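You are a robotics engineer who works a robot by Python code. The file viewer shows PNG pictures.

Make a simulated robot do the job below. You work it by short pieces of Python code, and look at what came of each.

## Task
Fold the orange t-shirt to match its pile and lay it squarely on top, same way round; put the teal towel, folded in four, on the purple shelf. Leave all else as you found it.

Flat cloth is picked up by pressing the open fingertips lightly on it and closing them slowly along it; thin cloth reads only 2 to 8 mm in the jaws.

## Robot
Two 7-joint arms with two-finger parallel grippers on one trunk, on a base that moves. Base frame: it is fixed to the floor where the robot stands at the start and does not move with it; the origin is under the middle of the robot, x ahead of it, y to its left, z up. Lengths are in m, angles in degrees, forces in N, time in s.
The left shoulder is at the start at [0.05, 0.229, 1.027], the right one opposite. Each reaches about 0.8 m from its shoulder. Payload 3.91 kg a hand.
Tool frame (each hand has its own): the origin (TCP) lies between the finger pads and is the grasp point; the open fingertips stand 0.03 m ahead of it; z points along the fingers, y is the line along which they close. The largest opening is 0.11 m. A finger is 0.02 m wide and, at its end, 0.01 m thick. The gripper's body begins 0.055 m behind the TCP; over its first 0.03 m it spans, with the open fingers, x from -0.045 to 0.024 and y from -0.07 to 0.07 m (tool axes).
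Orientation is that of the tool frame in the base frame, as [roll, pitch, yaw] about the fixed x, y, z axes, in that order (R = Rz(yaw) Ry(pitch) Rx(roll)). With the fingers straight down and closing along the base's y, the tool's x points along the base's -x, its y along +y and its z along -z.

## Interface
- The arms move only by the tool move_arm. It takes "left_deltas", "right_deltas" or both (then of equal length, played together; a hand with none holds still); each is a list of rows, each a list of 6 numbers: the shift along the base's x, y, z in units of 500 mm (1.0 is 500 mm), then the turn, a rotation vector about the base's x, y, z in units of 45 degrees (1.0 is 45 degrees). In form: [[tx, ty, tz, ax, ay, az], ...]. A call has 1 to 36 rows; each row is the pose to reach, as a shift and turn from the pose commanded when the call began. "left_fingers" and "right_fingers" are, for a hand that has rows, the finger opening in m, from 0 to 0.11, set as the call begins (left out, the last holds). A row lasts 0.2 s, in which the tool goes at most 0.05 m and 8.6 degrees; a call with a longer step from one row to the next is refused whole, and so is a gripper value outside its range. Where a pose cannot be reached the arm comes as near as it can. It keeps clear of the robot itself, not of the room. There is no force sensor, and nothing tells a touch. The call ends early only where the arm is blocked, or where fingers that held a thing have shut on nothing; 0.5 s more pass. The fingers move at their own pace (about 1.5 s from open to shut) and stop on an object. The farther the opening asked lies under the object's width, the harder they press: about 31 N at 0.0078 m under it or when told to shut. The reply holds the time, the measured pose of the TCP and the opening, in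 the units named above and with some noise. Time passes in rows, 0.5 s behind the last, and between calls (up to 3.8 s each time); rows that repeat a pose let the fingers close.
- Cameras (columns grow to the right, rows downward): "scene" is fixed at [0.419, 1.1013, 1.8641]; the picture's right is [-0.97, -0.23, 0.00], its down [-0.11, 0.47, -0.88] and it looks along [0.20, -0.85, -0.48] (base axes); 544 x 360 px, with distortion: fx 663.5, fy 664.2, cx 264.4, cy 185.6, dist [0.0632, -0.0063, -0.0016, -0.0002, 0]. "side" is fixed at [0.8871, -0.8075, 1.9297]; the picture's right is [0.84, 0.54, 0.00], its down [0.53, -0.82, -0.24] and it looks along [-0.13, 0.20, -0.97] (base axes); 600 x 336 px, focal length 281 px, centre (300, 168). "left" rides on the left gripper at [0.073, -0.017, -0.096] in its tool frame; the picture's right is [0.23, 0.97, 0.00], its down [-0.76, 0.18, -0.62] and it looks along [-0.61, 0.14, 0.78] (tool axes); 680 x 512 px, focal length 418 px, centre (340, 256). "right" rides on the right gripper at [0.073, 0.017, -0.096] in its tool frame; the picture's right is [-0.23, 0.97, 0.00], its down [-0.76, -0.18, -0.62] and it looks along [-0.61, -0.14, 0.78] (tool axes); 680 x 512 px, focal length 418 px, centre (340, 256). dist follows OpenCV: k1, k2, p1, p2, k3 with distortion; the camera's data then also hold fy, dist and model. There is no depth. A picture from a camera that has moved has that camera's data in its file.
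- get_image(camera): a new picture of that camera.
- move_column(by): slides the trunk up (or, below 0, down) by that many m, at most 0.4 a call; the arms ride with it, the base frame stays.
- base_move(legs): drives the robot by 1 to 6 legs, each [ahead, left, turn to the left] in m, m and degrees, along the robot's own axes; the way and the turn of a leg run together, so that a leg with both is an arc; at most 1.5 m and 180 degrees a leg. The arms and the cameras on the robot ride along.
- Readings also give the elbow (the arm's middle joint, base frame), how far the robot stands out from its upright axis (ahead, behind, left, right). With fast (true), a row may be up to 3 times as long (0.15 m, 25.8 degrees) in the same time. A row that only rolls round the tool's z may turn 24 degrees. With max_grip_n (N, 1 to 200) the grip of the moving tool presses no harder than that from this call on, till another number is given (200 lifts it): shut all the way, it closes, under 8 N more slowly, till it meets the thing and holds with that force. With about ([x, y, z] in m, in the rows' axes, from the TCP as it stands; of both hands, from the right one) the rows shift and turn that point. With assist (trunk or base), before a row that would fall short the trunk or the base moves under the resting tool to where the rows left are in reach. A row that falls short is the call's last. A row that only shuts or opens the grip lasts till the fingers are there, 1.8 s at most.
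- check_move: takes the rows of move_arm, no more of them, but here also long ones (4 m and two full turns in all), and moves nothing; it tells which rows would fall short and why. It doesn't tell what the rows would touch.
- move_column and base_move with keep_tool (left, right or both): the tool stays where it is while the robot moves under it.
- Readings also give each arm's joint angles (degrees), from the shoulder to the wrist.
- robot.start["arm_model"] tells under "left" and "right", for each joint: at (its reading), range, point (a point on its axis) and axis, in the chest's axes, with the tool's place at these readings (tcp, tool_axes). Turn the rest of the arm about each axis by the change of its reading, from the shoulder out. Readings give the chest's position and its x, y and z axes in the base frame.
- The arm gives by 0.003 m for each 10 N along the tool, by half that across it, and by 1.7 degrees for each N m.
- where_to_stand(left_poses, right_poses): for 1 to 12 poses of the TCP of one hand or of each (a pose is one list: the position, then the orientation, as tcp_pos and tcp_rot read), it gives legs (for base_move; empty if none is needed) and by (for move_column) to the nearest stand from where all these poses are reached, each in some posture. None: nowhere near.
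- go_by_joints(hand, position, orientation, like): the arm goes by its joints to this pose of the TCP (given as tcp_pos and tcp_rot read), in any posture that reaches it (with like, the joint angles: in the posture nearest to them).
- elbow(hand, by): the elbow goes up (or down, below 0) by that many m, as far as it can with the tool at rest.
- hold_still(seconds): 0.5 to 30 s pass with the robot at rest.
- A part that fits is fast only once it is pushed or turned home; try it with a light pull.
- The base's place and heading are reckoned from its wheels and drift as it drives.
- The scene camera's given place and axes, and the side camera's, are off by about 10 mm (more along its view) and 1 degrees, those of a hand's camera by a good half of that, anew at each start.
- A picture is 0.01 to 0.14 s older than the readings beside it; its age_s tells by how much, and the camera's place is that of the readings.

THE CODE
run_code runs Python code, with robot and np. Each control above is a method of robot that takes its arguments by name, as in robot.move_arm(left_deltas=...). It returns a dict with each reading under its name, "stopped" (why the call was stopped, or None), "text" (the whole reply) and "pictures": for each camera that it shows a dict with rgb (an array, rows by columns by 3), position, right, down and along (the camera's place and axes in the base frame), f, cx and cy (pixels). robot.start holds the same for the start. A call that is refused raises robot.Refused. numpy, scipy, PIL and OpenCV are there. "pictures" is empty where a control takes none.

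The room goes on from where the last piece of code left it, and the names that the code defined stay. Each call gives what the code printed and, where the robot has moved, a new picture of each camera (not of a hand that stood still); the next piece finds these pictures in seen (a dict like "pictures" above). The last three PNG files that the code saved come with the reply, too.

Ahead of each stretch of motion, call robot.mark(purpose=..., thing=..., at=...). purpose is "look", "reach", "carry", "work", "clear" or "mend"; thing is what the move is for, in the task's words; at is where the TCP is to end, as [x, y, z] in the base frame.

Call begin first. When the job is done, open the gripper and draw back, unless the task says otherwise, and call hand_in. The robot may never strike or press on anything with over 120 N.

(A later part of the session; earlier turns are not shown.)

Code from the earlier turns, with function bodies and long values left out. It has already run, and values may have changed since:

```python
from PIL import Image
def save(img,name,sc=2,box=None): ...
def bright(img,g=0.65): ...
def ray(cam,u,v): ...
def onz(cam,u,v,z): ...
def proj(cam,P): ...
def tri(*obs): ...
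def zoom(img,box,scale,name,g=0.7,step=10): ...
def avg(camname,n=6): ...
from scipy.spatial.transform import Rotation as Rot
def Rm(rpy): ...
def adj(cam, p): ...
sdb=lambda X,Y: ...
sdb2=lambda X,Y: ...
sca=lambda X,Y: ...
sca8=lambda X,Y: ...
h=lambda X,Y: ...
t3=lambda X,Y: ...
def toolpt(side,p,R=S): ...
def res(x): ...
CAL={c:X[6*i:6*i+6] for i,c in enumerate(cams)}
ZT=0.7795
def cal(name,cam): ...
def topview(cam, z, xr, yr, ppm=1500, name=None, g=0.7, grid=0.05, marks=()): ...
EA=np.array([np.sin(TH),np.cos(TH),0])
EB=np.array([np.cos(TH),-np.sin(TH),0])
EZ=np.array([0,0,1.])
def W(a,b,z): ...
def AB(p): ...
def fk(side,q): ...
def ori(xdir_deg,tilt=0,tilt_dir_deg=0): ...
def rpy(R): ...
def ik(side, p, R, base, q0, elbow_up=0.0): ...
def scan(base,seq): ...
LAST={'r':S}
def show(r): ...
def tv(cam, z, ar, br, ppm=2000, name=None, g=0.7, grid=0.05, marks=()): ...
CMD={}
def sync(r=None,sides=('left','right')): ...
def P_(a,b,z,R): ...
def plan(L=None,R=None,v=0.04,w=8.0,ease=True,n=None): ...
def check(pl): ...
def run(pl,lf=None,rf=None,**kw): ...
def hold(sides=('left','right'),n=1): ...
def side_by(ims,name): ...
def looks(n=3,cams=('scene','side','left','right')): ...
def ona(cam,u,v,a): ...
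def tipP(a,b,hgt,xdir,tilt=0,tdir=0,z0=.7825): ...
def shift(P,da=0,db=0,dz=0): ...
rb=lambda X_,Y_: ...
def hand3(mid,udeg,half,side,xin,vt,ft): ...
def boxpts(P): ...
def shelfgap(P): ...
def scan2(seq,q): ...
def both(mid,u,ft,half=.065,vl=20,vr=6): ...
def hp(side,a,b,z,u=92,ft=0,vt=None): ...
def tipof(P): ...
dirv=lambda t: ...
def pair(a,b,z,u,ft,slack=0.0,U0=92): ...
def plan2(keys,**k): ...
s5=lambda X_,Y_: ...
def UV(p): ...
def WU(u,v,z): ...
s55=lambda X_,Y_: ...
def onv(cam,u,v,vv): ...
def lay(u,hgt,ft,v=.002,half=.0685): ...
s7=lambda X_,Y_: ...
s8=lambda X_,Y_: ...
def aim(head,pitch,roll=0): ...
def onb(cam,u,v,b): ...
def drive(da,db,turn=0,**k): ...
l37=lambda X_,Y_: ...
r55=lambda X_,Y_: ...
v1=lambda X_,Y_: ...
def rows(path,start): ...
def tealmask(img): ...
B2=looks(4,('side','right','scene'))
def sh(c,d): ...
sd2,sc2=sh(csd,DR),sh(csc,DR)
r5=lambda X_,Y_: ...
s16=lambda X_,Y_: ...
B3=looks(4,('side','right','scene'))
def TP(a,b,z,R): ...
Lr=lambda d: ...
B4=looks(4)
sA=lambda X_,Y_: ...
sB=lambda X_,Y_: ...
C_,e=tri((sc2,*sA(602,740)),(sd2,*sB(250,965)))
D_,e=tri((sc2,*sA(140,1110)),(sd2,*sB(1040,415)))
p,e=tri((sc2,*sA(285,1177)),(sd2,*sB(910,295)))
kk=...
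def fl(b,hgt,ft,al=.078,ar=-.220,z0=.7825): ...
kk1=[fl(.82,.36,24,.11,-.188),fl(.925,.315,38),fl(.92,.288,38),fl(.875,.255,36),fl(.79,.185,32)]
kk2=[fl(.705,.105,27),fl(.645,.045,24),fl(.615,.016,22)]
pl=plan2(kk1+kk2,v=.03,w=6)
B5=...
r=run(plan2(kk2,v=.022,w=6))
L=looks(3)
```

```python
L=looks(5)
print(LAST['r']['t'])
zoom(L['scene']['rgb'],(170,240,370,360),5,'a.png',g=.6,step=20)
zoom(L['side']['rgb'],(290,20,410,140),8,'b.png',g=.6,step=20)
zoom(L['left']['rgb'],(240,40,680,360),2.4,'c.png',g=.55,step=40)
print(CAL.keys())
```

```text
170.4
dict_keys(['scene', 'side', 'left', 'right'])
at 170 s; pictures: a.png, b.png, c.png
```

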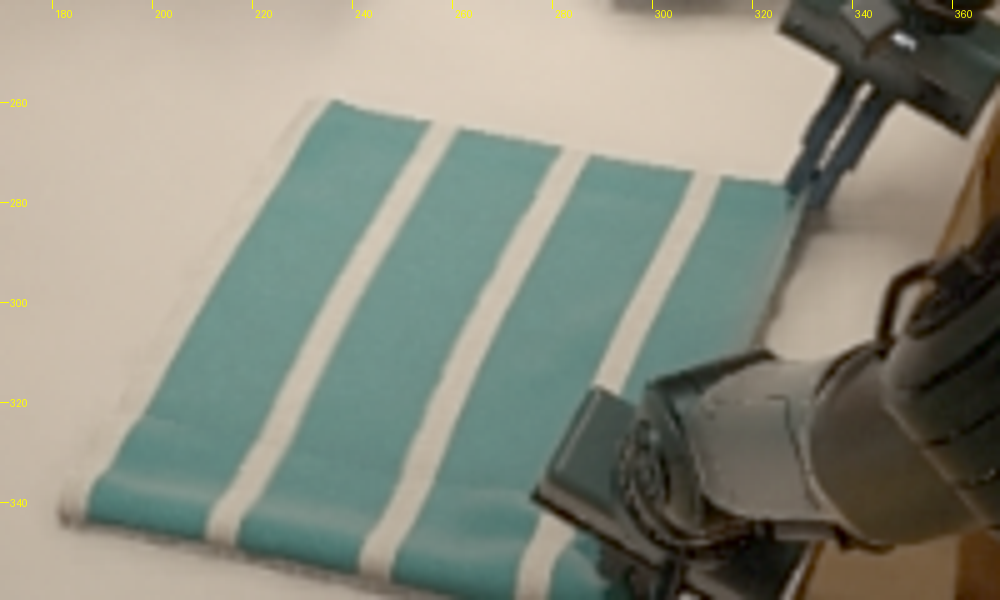

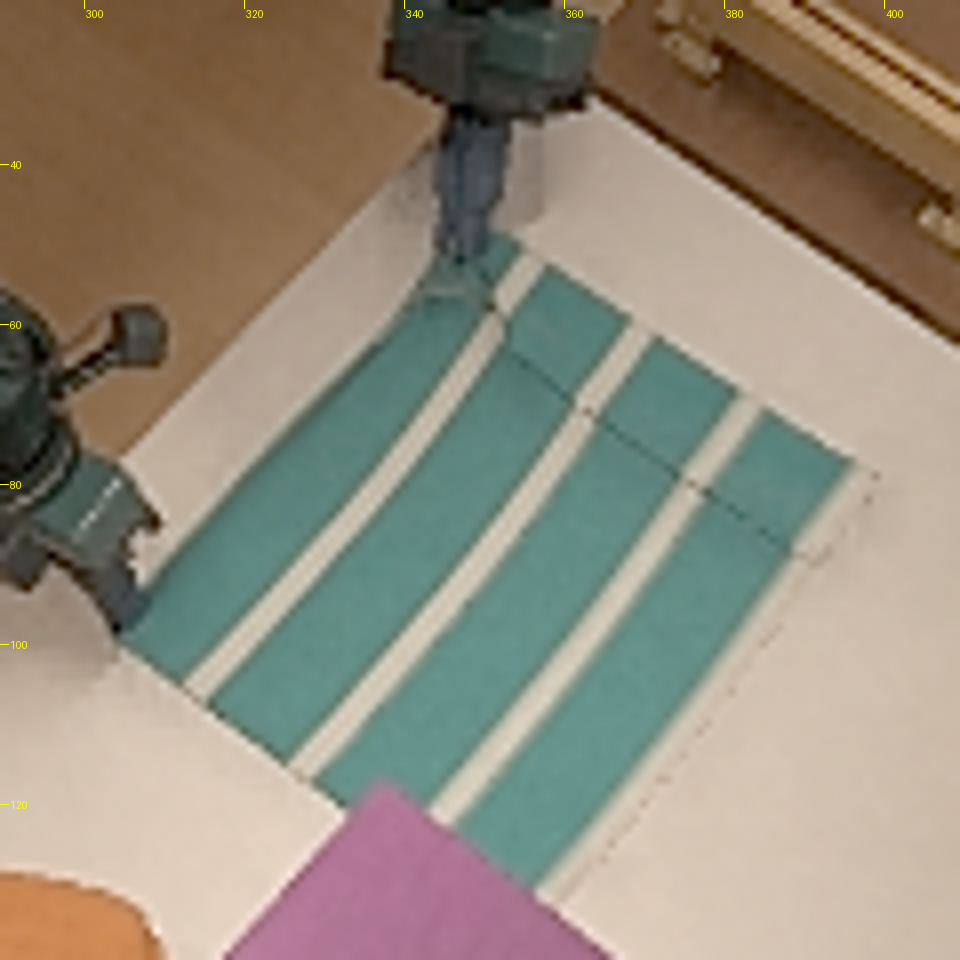

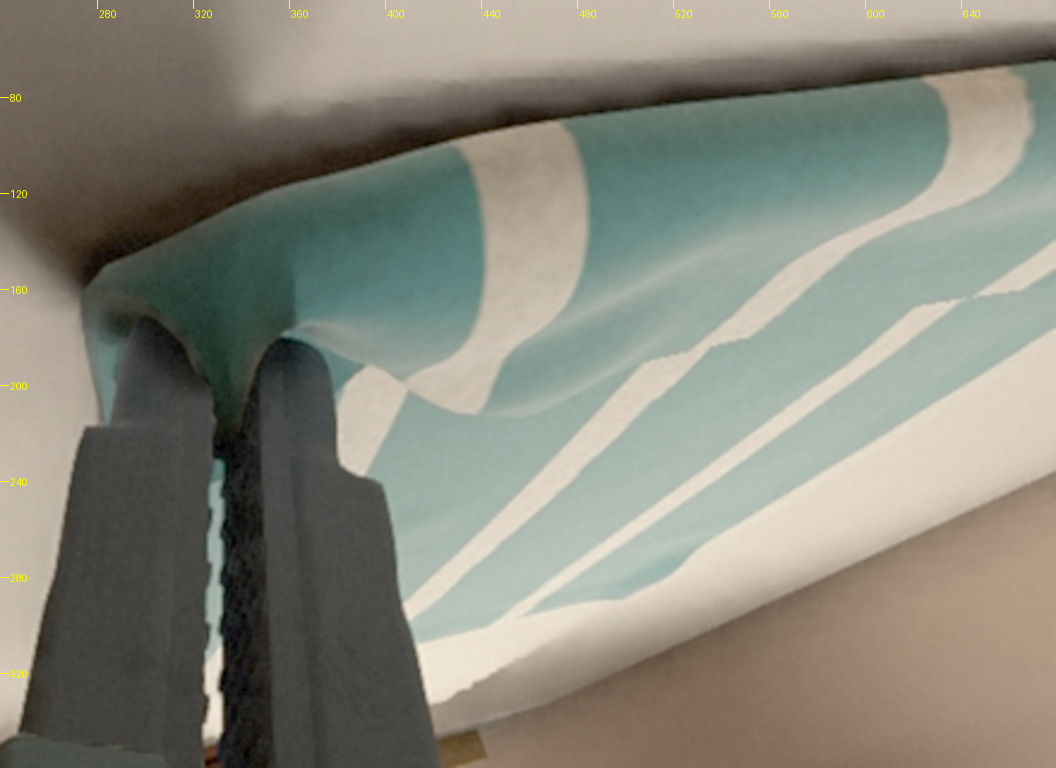

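```python
names=[]
for k,v in list(globals().items()):
    if isinstance(v,dict):
        if 'rgb' in v: names.append((k,v['rgb'].shape))
        elif any(isinstance(x,dict) and 'rgb' in x for x in v.values()): names.append((k,[kk for kk,x in v.items() if isinstance(x,dict) and 'rgb' in x]))
print(names)
import os,glob,time
print(sorted([(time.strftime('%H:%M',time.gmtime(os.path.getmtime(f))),f) for f in glob.glob('*.png')])[-30:])
L2=avg('left',10)
zoom(L2['rgb'],(255,110,475,260),4.6,'a.png',g=.45,step=20)
S2=avg('side',16)
zoom(S2['rgb'],(325,35,375,80),18,'b.png',g=.5,step=5)
```

```text
[('seen', ['scene', 'right', 'left', 'side']), ('P0', ['scene', 'right', 'left', 'side']), ('sc', (360, 544, 3)), ('sd', (336, 600, 3)), ('c', (512, 680, 3)), ('A0', ['scene', 'side', 'left', 'right']), ('csc', (360, 544, 3)), ('csd', (336, 600, 3)), ('A1', ['scene', 'side', 'left', 'right']), ('A2', ['left', 'right']), ('A3', ['scene', 'side', 'left', 'right']), ('A4', ['scene', 'side', 'left', 'right']), ('A5', ['scene', 'side', 'left', 'right']), ('A6', ['scene', 'side', 'left', 'right']), ('A7', ['scene', 'side', 'left', 'right']), ('c1', (512, 680, 3)), ('A8', ['scene', 'side', 'left', 'right']), ('A9', ['scene', 'side', 'left', 'right']), ('A10', ['scene', 'side', 'left', 'right']), ('cl', (512, 680, 3)), ('cr', (512, 680, 3)), ('A11', ['scene', 'side', 'left', 'right']), ('A12', ['scene', 'side', 'left', 'right']), ('A13', ['scene', 'side', 'left', 'right']), ('c2', (512, 680, 3)), ('V1', (512, 680, 3)), ('cv1', (512, 680, 3)), ('c6', (512, 680, 3)), ('c0', (512, 680, 3)), ('V2', (512, 680, 3)), ('V2r', (512, 680, 3)), ('c1s', (512, 680, 3)), ('V3', (512, 680, 3)), ('c3', (512, 680, 3)), ('V4', (512, 680, 3)), ('V5', ['left', 'right']), ('V6', (512, 680, 3)), ('V7', (512, 680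, 3)), ('B1', ['scene', 'side', 'right']), ('B1b', (512, 680, 3)), ('B2', ['side', 'right', 'scene']), ('sd2', (336, 600, 3)), ('sc2', (360, 544, 3)), ('B3', ['side', 'right', 'scene']), ('B4', ['scene', 'side', 'left', 'right']), ('B5', ['scene', 'side']), ('L', ['scene', 'side', 'left', 'right'])]
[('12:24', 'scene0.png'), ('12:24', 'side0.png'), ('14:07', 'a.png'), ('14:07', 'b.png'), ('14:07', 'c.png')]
at 170 s; pictures: a.png, b.png
```

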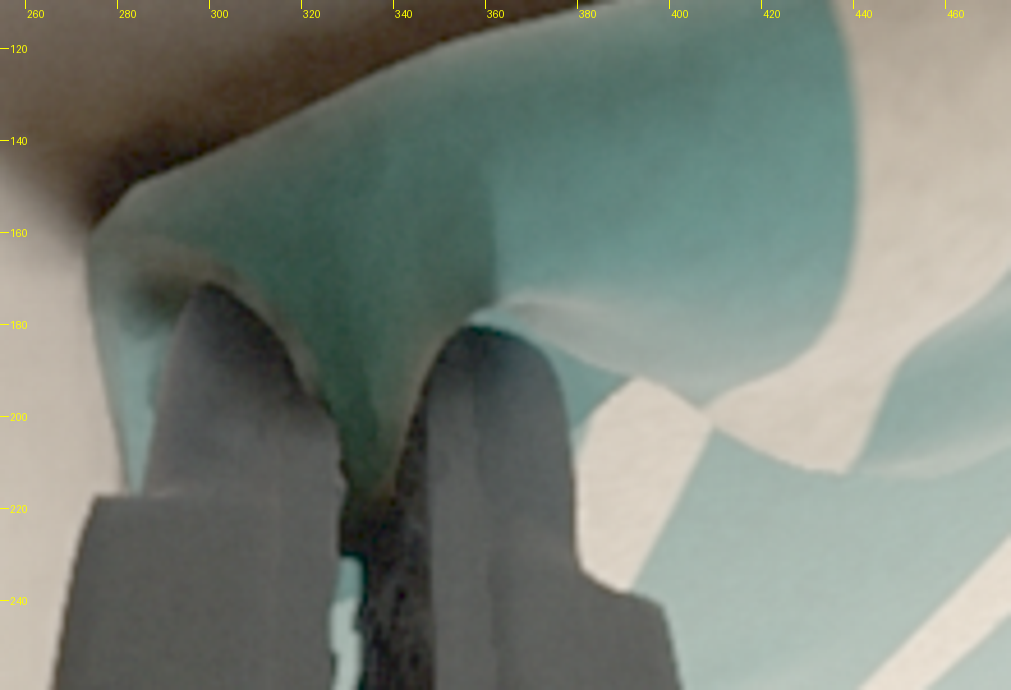

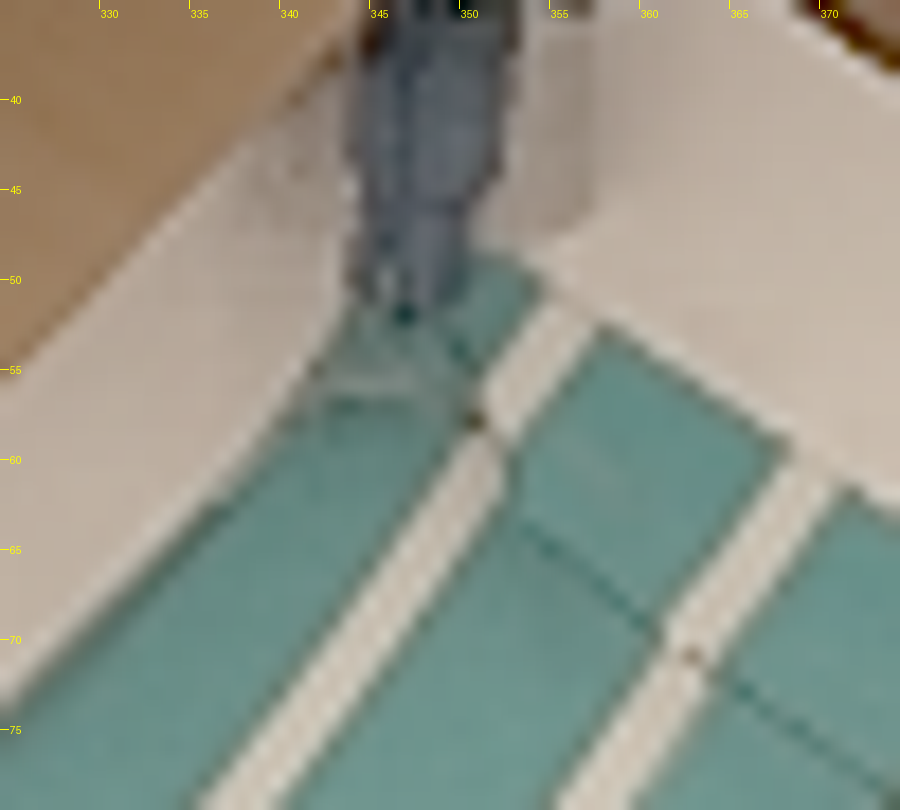

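```python
def grid(ims,name,h=360,g=.6):
    out=[Image.fromarray(bright(i,g)) for i in ims]; out=[o.resize((int(o.width*h/o.height),h),Image.BICUBIC) for o in out]
    im=Image.new('RGB',(sum(o.width for o in out),h)); x=0
    for o in out: im.paste(o,(x,0)); x+=o.width
    im.save(name)
grid([B4['left']['rgb'],B4['scene']['rgb']],'a.png',512)
grid([B5['scene']['rgb'],B5['side']['rgb']],'b.png',512)
grid([B3['scene']['rgb'],B2['scene']['rgb']],'c.png',480)
```

```text
at 170 s; pictures: a.png, b.png, c.png
```

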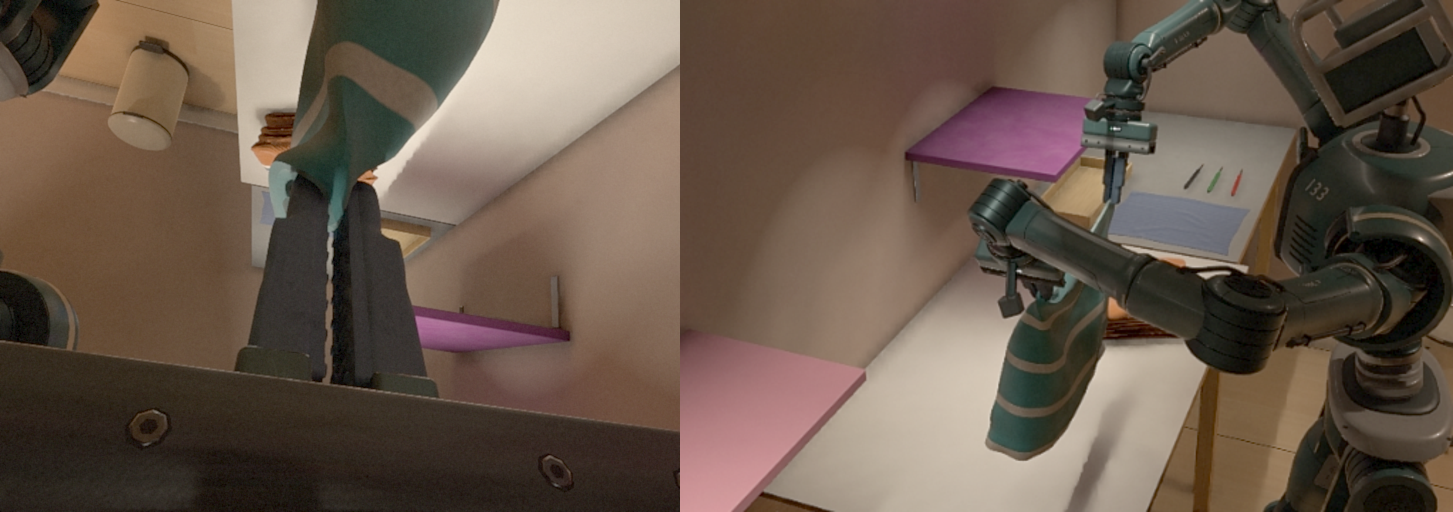

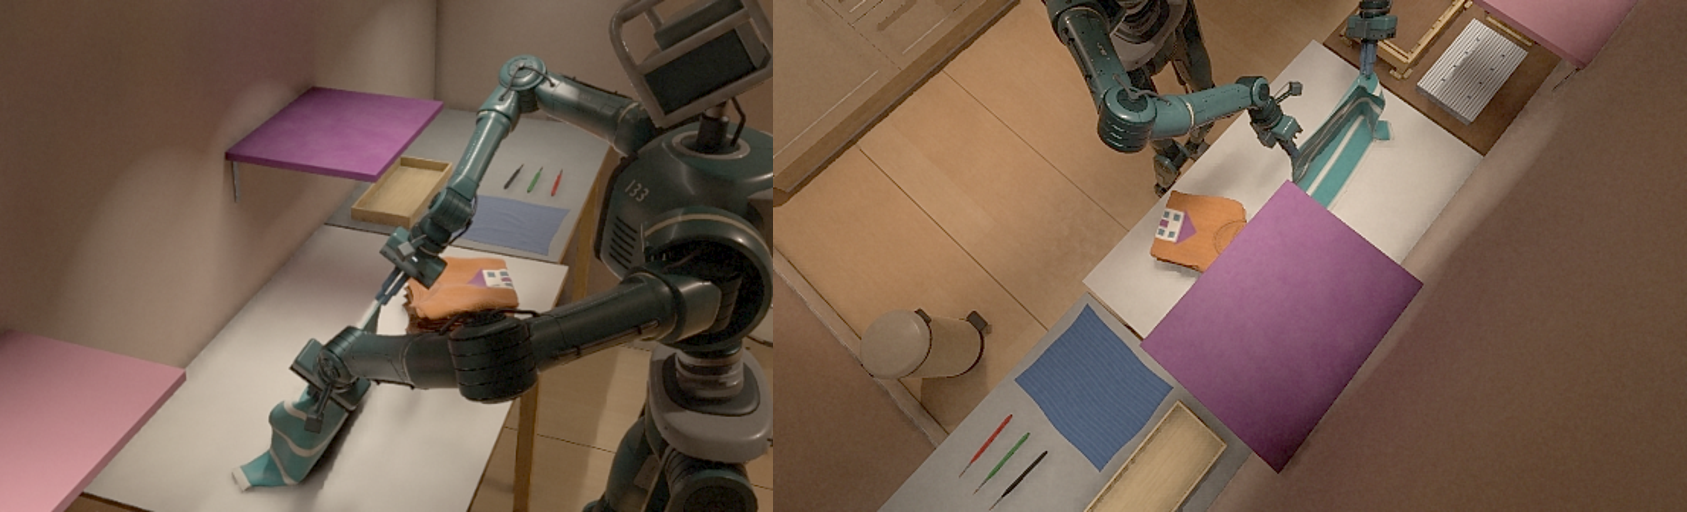

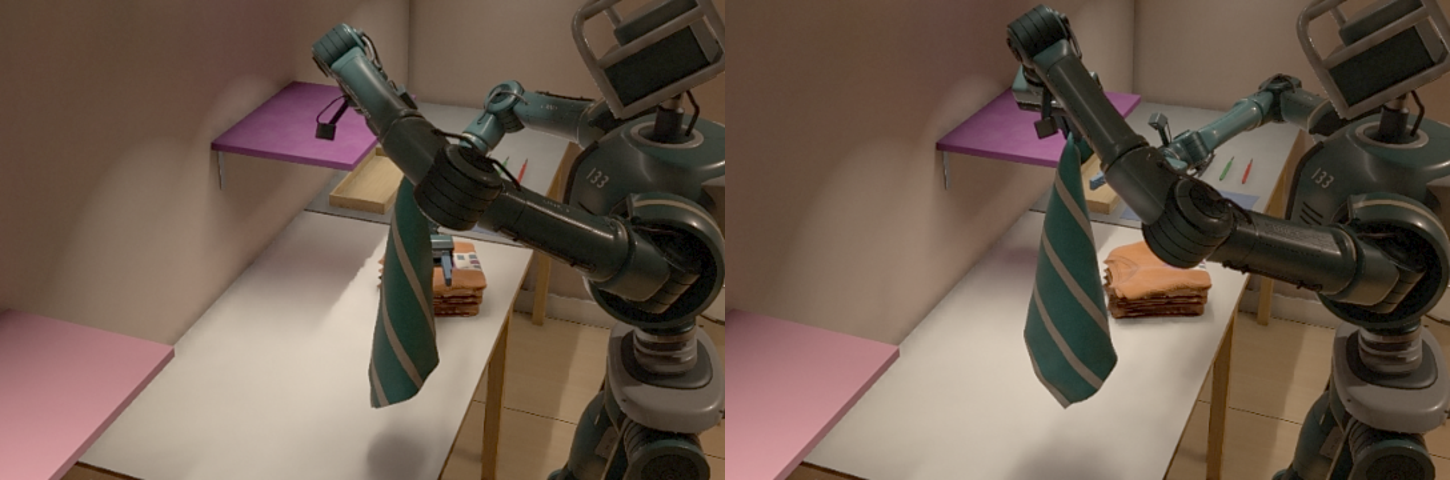

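```python
P0l=CMD['left']
print(AB(tipof(P0l)))
k=[shift(P0l,.004,.003,.025),shift(P0l,.014,.006,.05)]
robot.mark(purpose='work',thing='teal towel',at=list(map(float,k[-1][0])))
pl=plan(k,None,v=.02,w=6)
print(pl.keys())
r=run(pl)
L=looks(4)
tv(cal('side',L['side']),ZT,(-.30,.30),(.50,.95),1500,'a.png')
zoom(L['scene']['rgb'],(170,240,370,360),5,'b.png',g=.6,step=20)
Image.fromarray(bright(L['left']['rgb'],.55)).save('c.png')
```

```text
[0.078  0.615  0.7985]
dict_keys(['left'])
t 171.7 stopped None base [0.2273, -0.1907, 1.2] chest [0.2268, -0.1921, 1.2669]
  left ab [0.1028 0.611  0.8736] rot [155.3, 26.2, 70.5] w 0.004 q [76.4, 60.3, -121.3, 108.6, -103.1, 17.6, 124.3] el [0.36 0.38 1.22]
  right ab [-0.2232  0.6044  0.8271] rot [157.6, -9.8, 86.0] w 0.0025 q [69.5, 35.1, -126.3, 117.2, -160.9, 59.5, 31.5] el [-0.5   0.6   1.16]
  err left [-0.5 -3.2  0.5] mm 0.4 deg
at 172 s; pictures: scene, left, side, a.png, b.png, c.png
```

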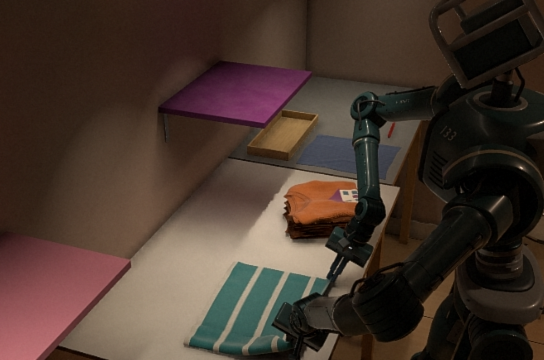

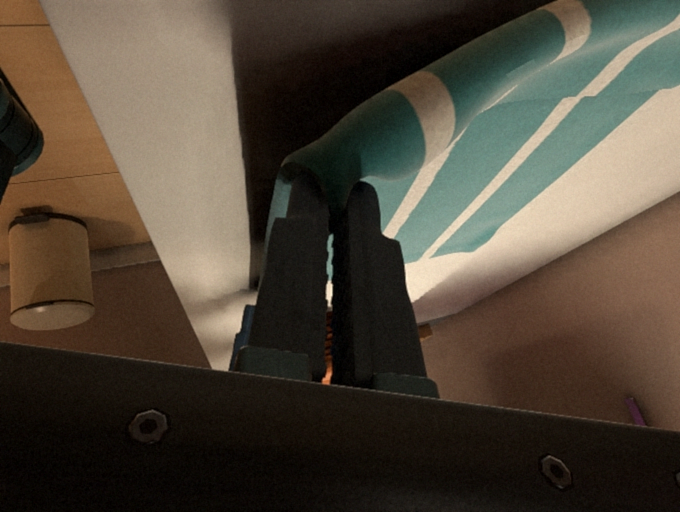

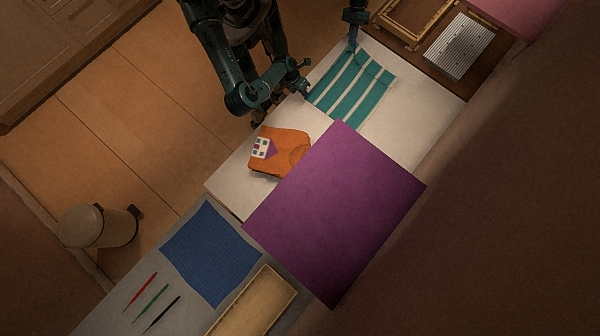

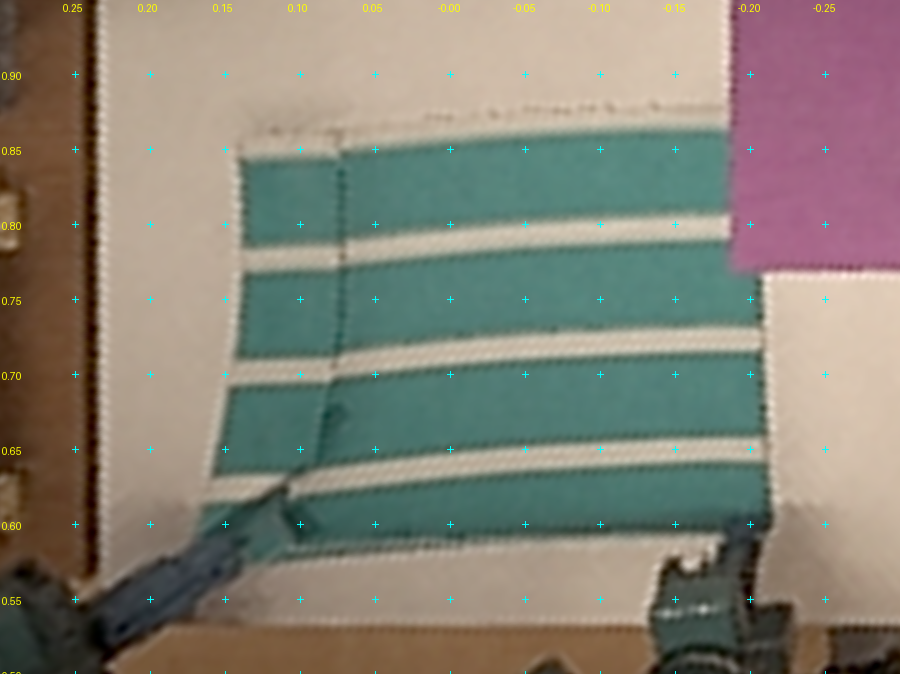

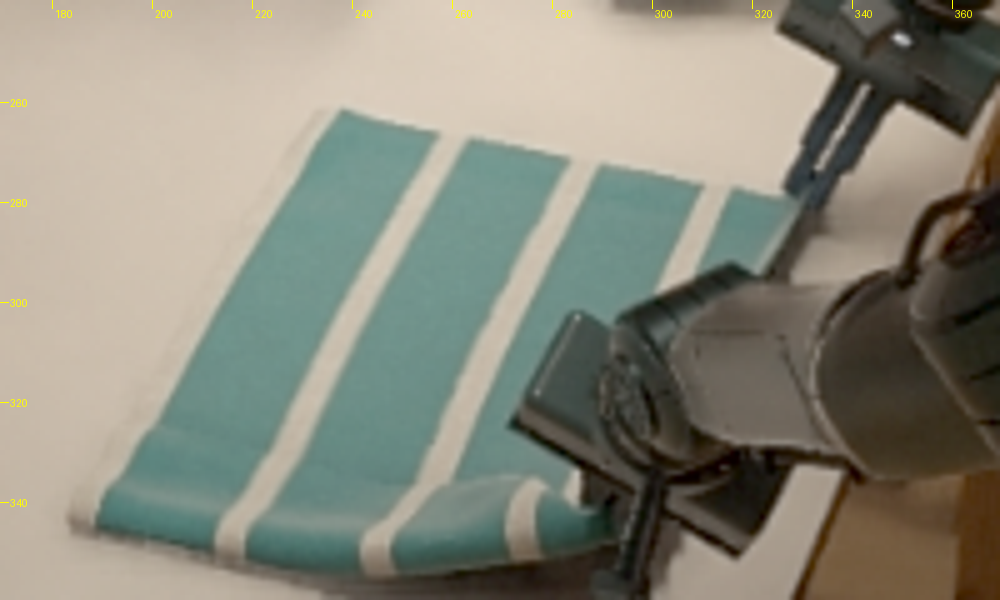

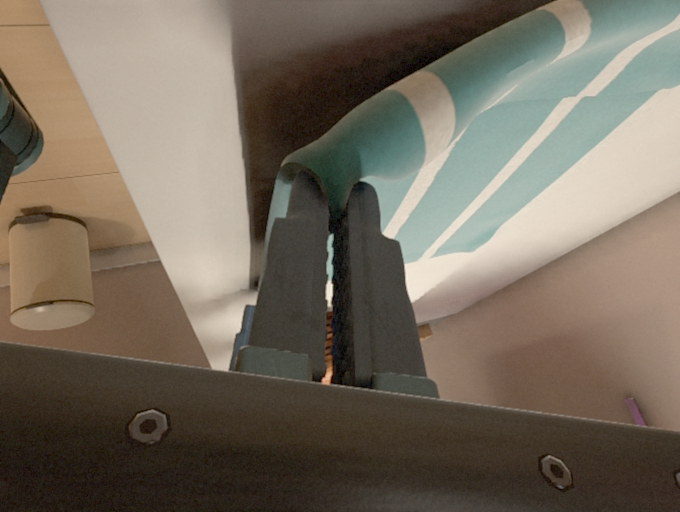

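```python
r=LAST['r']; QL=np.array(r['left_joint angles']); QR=np.array(r['right_joint angles'])
def basefor(da,db,cz,hd=1.2):
    p=np.array([0.2273,-0.1907,0])+da*EA+db*EB; return [p[0],p[1],hd,cz]
def tryp(side,P,base,q0=None):
    q,e,el,wr=ik(side,P[0],P[1],base,(QL if side=='left' else QR) if q0 is None else q0); return q,e,el
for cz in (1.266,1.16,1.08):
  for da,db in ((0,0),(.1,0.02)):
    b=basefor(da,db,cz); print('--- cz',cz,'da',da)
    for side,bb in (('left',.86),('right',.625),('left',.625),('right',.86)):
        for xd in (0,180):
            s=''
            for hg,aa in((0,-.03),(.25,-.03)):
                q,e,el=tryp(side,tipP(aa,bb,hg,xd,10 if bb>.7 else 0,0),b)
                s+=' | e %.0f q %s'%(e,q.round().astype(int))
            print(side,bb,xd,s)
```

```text
--- cz 1.266 da 0
left 0.86 0  | e 14 q [  63  -14  -88    8 -106   55   17] | e 0 q [ 91   5 -96  51 -92  78  38]
left 0.86 180  | e 69 q [  64  -13 -147    2  -30   51  172] | e 91 q [  89  -14 -147    2  -28   81  172]
right 0.625 0  | e 0 q [  60    0 -101   71 -117   71   88] | e 0 q [  99    4 -102   93  -82   79   97]
right 0.625 180  | e 0 q [  69   -3 -115   71 -104   62  -88] | e 0 q [  98    4 -101   93  -82   79  -83]
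left 0.625 0  | e 0 q [  61   22 -101   90 -119   69   67] | e 0 q [  99   27 -103  111  -85   79   73]
left 0.625 180  | e 148 q [  81   13 -147   71  -25   25  172] | e 181 q [ 125   14 -147   96  -15   44  172]
right 0.86 0  | e 35 q [  63  -20  -96    8 -105   55   43] | e 0 q [ 90  -9 -95  35 -94  81  54]
right 0.86 180  | e 35 q [  66  -21 -136    8  -64   52 -137] | e 0 q [  90   -9  -95   35  -94   81 -126]
--- cz 1.266 da 0.1
left 0.86 0  | e 21 q [  61  -23  -90    9 -111   55   28] | e 0 q [ 91  -8 -96  46 -93  79  46]
left 0.86 180  | e 105 q [  62  -19 -147    2  -28   49  172] | e 130 q [  88  -21 -147    2  -25   79  172]
right 0.625 0  | e 0 q [  57   19 -100   93 -124   73   92] | e 0 q [ 101   21 -103  115  -85   77  101]
right 0.625 180  | e 0 q [  72   14 -119   93 -113   59  -80] | e 0 q [ 122   12 -125  115  -68   55  -85]
left 0.625 0  | e 0 q [  60    7 -104   85 -120   72   77] | e 0 q [ 100   10 -102  106  -83   77   85]
left 0.625 180  | e 0 q [  75    0 -124   85   76  -55   84] | e 76 q [ 156  -23 -147  123   38   17  172]
right 0.86 0  | e 0 q [  64    3  -96   39 -111   59   54] | e 0 q [  94   15 -100   69  -93   79   64]
right 0.86 180  | e 0 q [  70    1 -115   39  -93   53 -124] | e 0 q [  98   14 -107   69  -86   74 -116]
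--- cz 1.16 da 0
left 0.86 0  | e 0 q [  74   -1  -94   38 -103   67   32] | e 0 q [103   3 -97  47 -82  85  35]
left 0.86 180  | e 77 q [  74  -13 -147    2  -29   64  172] | e 92 q [ 100  -14 -147    2  -27   91  172]
right 0.625 0  | e 0 q [  75    3 -102   85 -104   76   95] | e 0 q [ 114    4 -100   91  -66   82   92]
right 0.625 180  | e 0 q [  86   -1 -114   86  -93   66  -83] | e 0 q [113   4 -99  91 -67  83 -87]
left 0.625 0  | e 0 q [  76   26 -103  104 -107   75   72] | e 0 q [ 115   27 -101  109  -68   84   69]
left 0.625 180  | e 169 q [  99   16 -147   85  -22   31  172] | e 125 q [ 170  -23 -147  128   35   23  172]
right 0.86 0  | e 3 q [  73  -21  -91    8 -104   67   42] | e 0 q [101 -12 -95  29 -86  89  50]
right 0.86 180  | e 3 q [  74  -21  -95    8 -100   67 -138] | e 0 q [ 101  -12  -95   29  -86   89 -130]
--- cz 1.16 da 0.1
left 0.86 0  | e 0 q [  73  -14  -94   31 -105   68   39] | e 0 q [103  -9 -96  43 -82  86  42]
left 0.86 180  | e 116 q [  73  -20 -147    2  -27   62  172] | e 134 q [ 100  -22 -147    2  -24   90  172]
right 0.625 0  | e 0 q [  75   21 -104  107 -109   76  100] | e 0 q [ 117   22 -100  112  -67   81   95]
right 0.625 180  | e 0 q [  90   15 -121  107  -99   61  -76] | e 0 q [ 119   22 -102  112  -65   80  -85]
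left 0.625 0  | e 0 q [  76    9 -105   98 -106   76   84] | e 0 q [116  11 -99 103 -66  81  80]
left 0.625 180  | e 0 q [  96    0 -126   98   91  -54   87] | e 86 q [ 170  -23 -147  120   37   34  172]
right 0.86 0  | e 0 q [  76   12  -97   60 -106   69   63] | e 0 q [ 107   14 -101   67  -81   85   61]
right 0.86 180  | e 0 q [  87    8 -120   60  -86   58 -116] | e 0 q [ 106   14 -101   67  -82   85 -119]
--- cz 1.08 da 0
left 0.86 0  | e 0 q [ 83   4 -95  48 -97  74  37] | e 0 q [110  -2 -98  36 -76  93  28]
left 0.86 180  | e 86 q [  82  -14 -147    2  -28   74  172] | e 89 q [ 108  -14 -147    2  -26   97  172]
right 0.625 0  | e 0 q [  88    3 -102   91  -92   78   98] | e 0 q [124   3 -98  84 -56  88  87]
right 0.625 180  | e 0 q [  95    1 -110   91  -85   70  -83] | e 0 q [123   3 -97  84 -57  89 -92]
left 0.625 0  | e 0 q [  89   27 -103  110  -96   77   74] | e 0 q [ 126   26 -100  102  -58   90   64]
left 0.625 180  | e 179 q [ 112   16 -147   92  -19   38  172] | e 171 q [ 156    6 -147   96   -6   67  172]
right 0.86 0  | e 0 q [ 83 -11 -94  30 -99  76  53] | e 5 q [108 -21 -90   8 -87  97  38]
right 0.86 180  | e 0 q [  83  -11  -95   30  -99   76 -127] | e 5 q [ 108  -21  -93    8  -84   97 -142]
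--- cz 1.08 da 0.1
left 0.86 0  | e 0 q [ 83  -9 -95  43 -99  75  45] | e 0 q [110 -15 -95  29 -77  94  35]
left 0.86 180  | e 125 q [  81  -21 -147    2  -26   72  172] | e 133 q [ 108  -22 -147    2  -23   96  172]
right 0.625 0  | e 0 q [  89   21 -104  113  -96   77  102] | e 0 q [127  22 -98 106 -55  87  90]
right 0.625 180  | e 0 q [ 110   12 -126  113  -81   54  -79] | e 0 q [126  22 -97 106 -56  88 -89]
left 0.625 0  | e 0 q [  90   10 -104  104  -94   77   86] | e 0 q [126  10 -97  97 -55  87  74]
left 0.625 180  | e 82 q [ 143  -23 -147  123   37    5  172] | e 125 q [ 170  -19 -147  113   31   43  172]
right 0.86 0  | e 0 q [ 86  14 -99  67 -99  75  65] | e 0 q [ 115   11 -103   59  -73   91   56]
right 0.86 180  | e 0 q [  98   10 -120   67  -80   62 -116] | e 0 q [ 115   11 -101   59  -74   91 -124]
at 172 s; pictures: none, as the robot has not moved
```

```python
Pl=shift(P0l,-.002,-.002,0)
robot.mark(purpose='work',thing='teal towel',at=list(map(float,Pl[0])))
r=run(plan([Pl],None,v=.025,w=6))
HL=tipP(-.03,.855,.20,0,10,0); HR=tipP(-.03,.625,.20,0,0,0)
robot.mark(purpose='clear',thing='teal towel',at=list(map(float,HR[0])))
r=run(hold(n=2),lf=.04,rf=.04)
kl=[shift(CMD['left'],.004,-.004,.035), tipP(.07,.68,.13,60,15,-40), HL]
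kr=[shift(CMD['right'],-.002,-.006,.035), tipP(-.18,.61,.13,60,12,0), HR]
pl=plan(kl,kr,v=.045,w=8)
c=check(pl)
```

```text
t 172.9 stopped None base [0.2273, -0.1907, 1.2] chest [0.2268, -0.1921, 1.2673]
  left ab [0.0898 0.604  0.8234] rot [155.3, 25.8, 70.6] w 0.004 q [66.7, 55.4, -118.4, 102.7, -116.7, 13.9, 134.7] el [0.35 0.4  1.18]
  right ab [-0.2258  0.6046  0.8265] rot [157.6, -9.3, 85.8] w 0.0025 q [69.5, 35.1, -126.5, 117.1, -160.6, 59.8, 31.4] el [-0.5   0.6   1.16]
  err left [ 0.8 -0.4  0.3] mm 0.1 deg
t 174.1 stopped None base [0.2273, -0.1907, 1.2] chest [0.2268, -0.192, 1.2672]
  left ab [0.0895 0.6029 0.8234] rot [155.3, 25.8, 70.6] w 0.04 q [66.4, 55.5, -118.1, 102.9, -117.2, 14.1, 135.0] el [0.35 0.39 1.18]
  right ab [-0.2258  0.6045  0.8264] rot [157.6, -9.3, 85.8] w 0.0394 q [69.5, 35.1, -126.5, 117.1, -160.6, 59.8, 31.4] el [-0.5   0.6   1.16]
  err left [-0.3 -0.6  0.3] mm 0.1 deg
  err right [ 0.5 -0.6  0.5] mm 0.2 deg
15 rows: every row is in reach
at 174 s; pictures: scene, right, left, side
```

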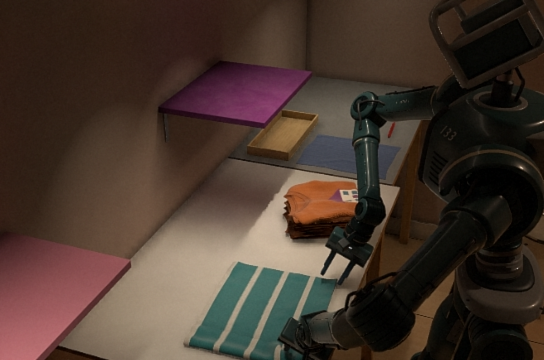

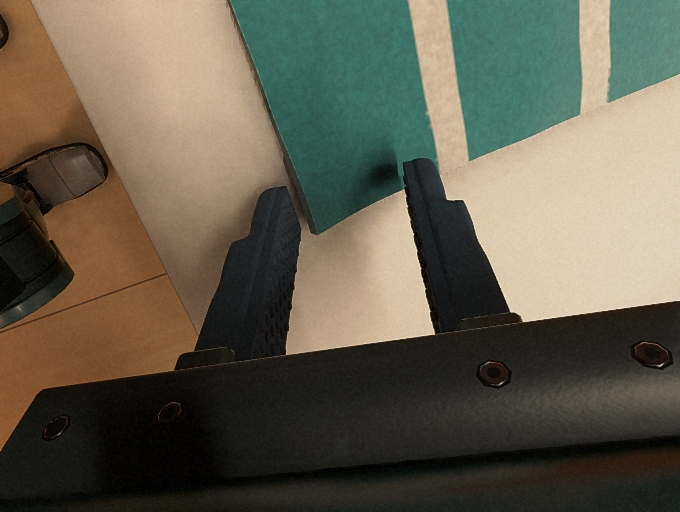

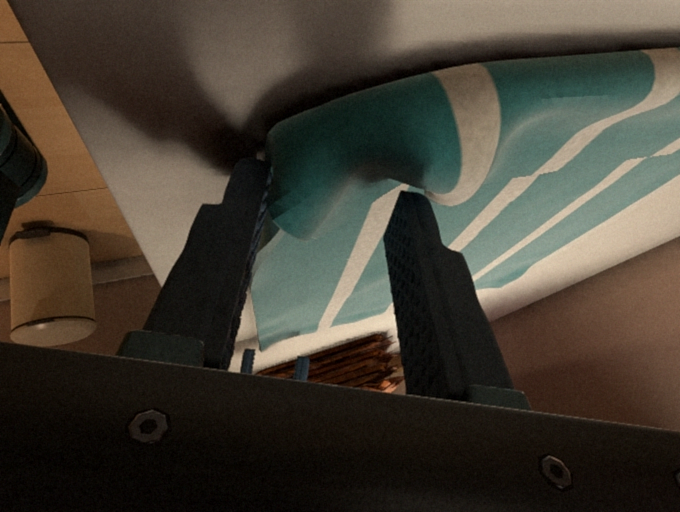

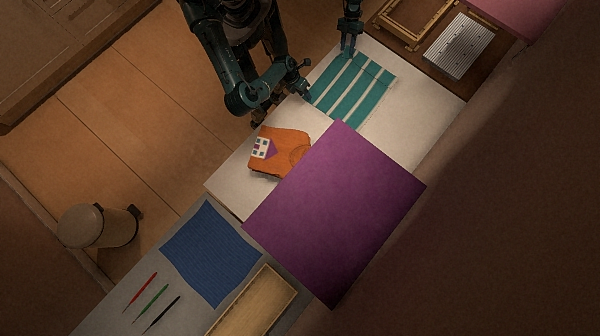

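```python
robot.mark(purpose='reach',thing='teal towel',at=list(map(float,tipP(-.03,.625,0,0)[0])))
r=run(pl,lf=.05,rf=.05)
T1=looks(6)
tv(cal('side',T1['side']),ZT,(-.30,.25),(.52,.95),1700,'a.png')
tv(cal('scene',T1['scene']),ZT,(-.30,.25),(.52,.95),1700,'b.png')
grid([T1['left']['rgb'],T1['right']['rgb']],'c.png',512)
```

```text
t 177.6 stopped None base [0.2273, -0.1907, 1.2] chest [0.2267, -0.1922, 1.266]
  left ab [-0.0309  0.8505  1.0119] rot [-180.0, -9.8, -8.1] w 0.0499 q [91.3, 3.9, -109.0, 51.2, -83.1, 68.4, 38.3] el [0.13 0.57 1.27]
  right ab [-0.0302  0.6248  1.0123] rot [179.7, 0.1, -8.0] w 0.0505 q [77.9, 3.9, -88.4, 91.2, -102.0, 91.3, 96.0] el [-0.33  0.64  1.2 ]
  err left [ 0.5 -1.  -0.1] mm 0.2 deg
  err right [-0.2 -0.1 -0.2] mm 0.3 deg
at 178 s; pictures: scene, right, left, side, a.png, b.png, c.png
```

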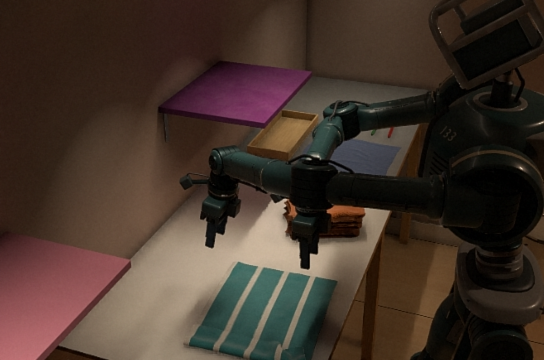

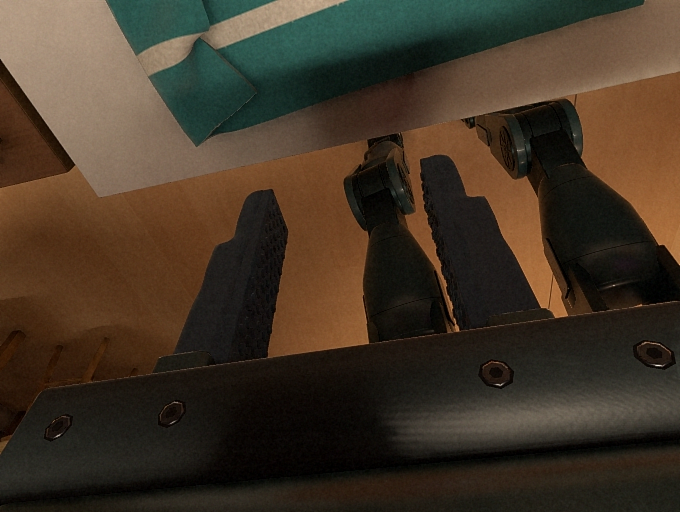

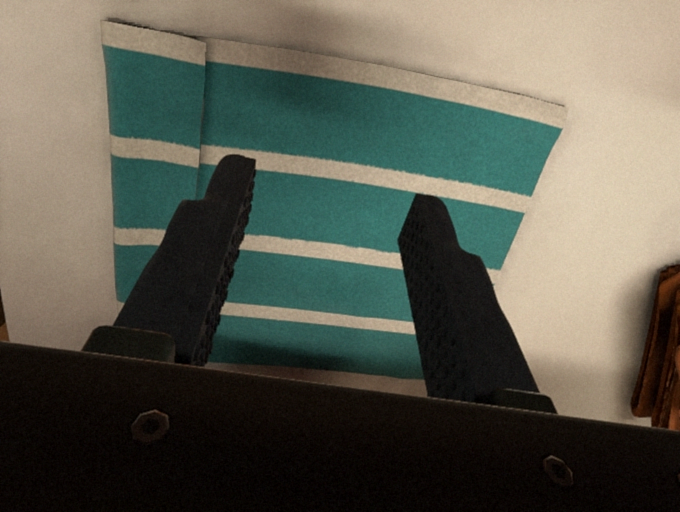

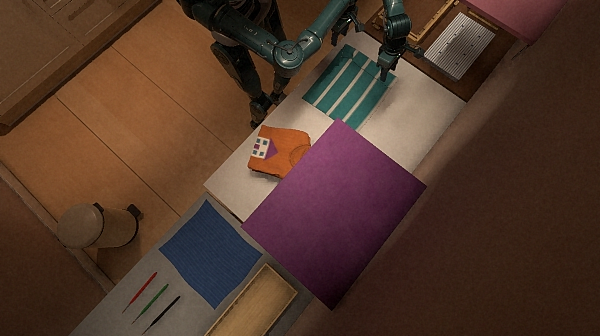

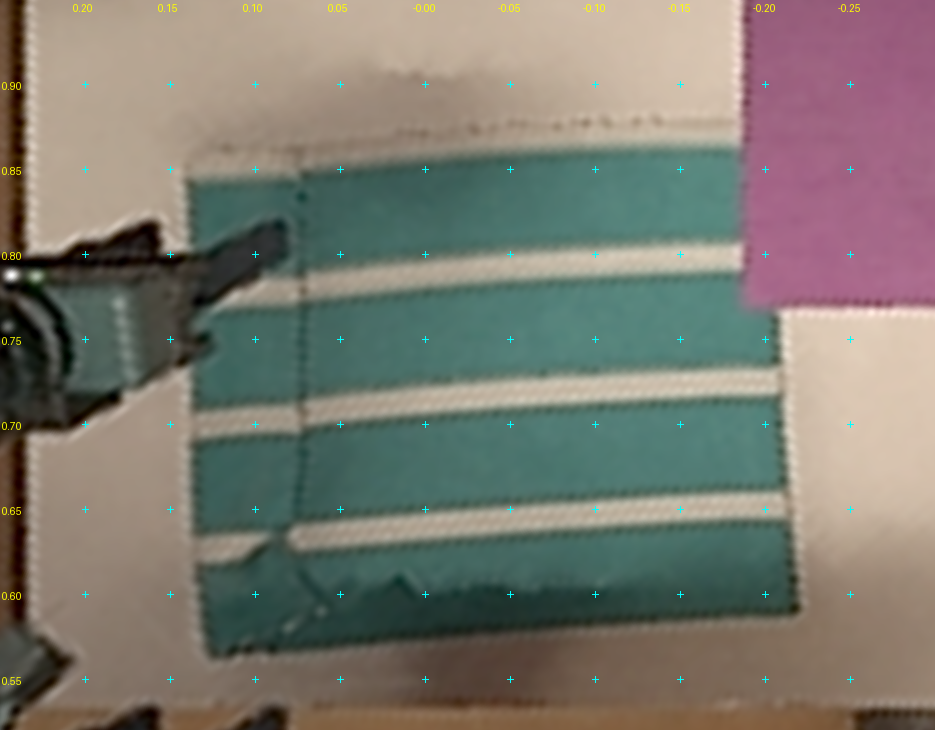

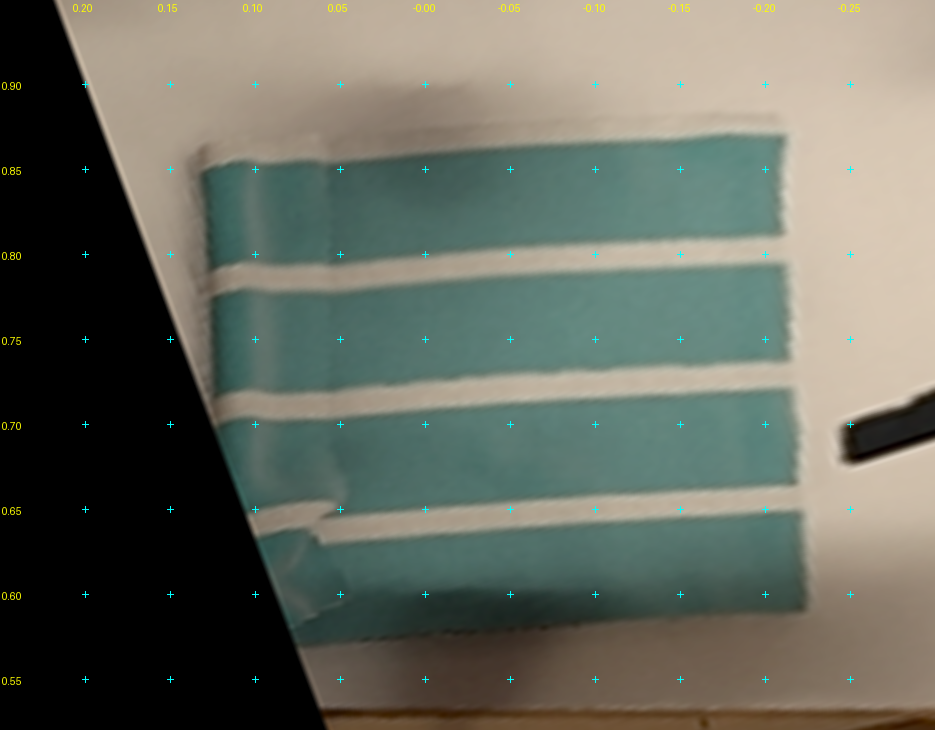

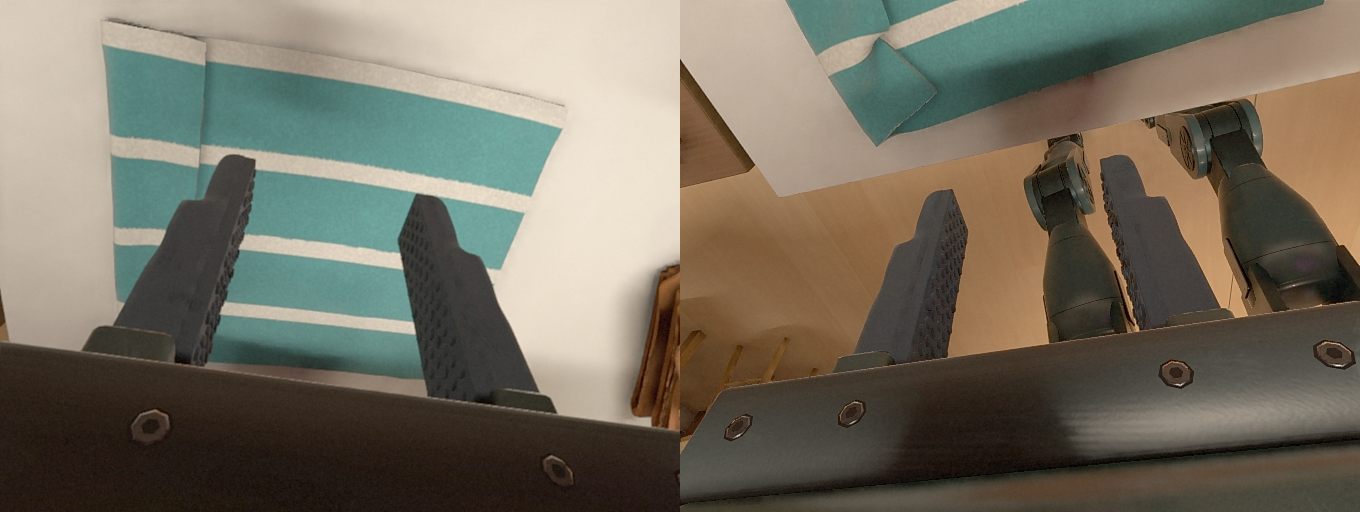

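```python
cl=cal('left',T1['left']); cr=cal('right',T1['right'])
tv(cl,ZT+.002,(-.28,.18),(.56,.93),2100,'a.png')
tv(cr,ZT+.002,(-.28,.18),(.52,.72),2100,'b.png')
zoom(T1['right']['rgb'],(90,0,300,170),5,'c.png',g=.5,step=20)
```

```text
at 178 s; pictures: a.png, b.png, c.png
```

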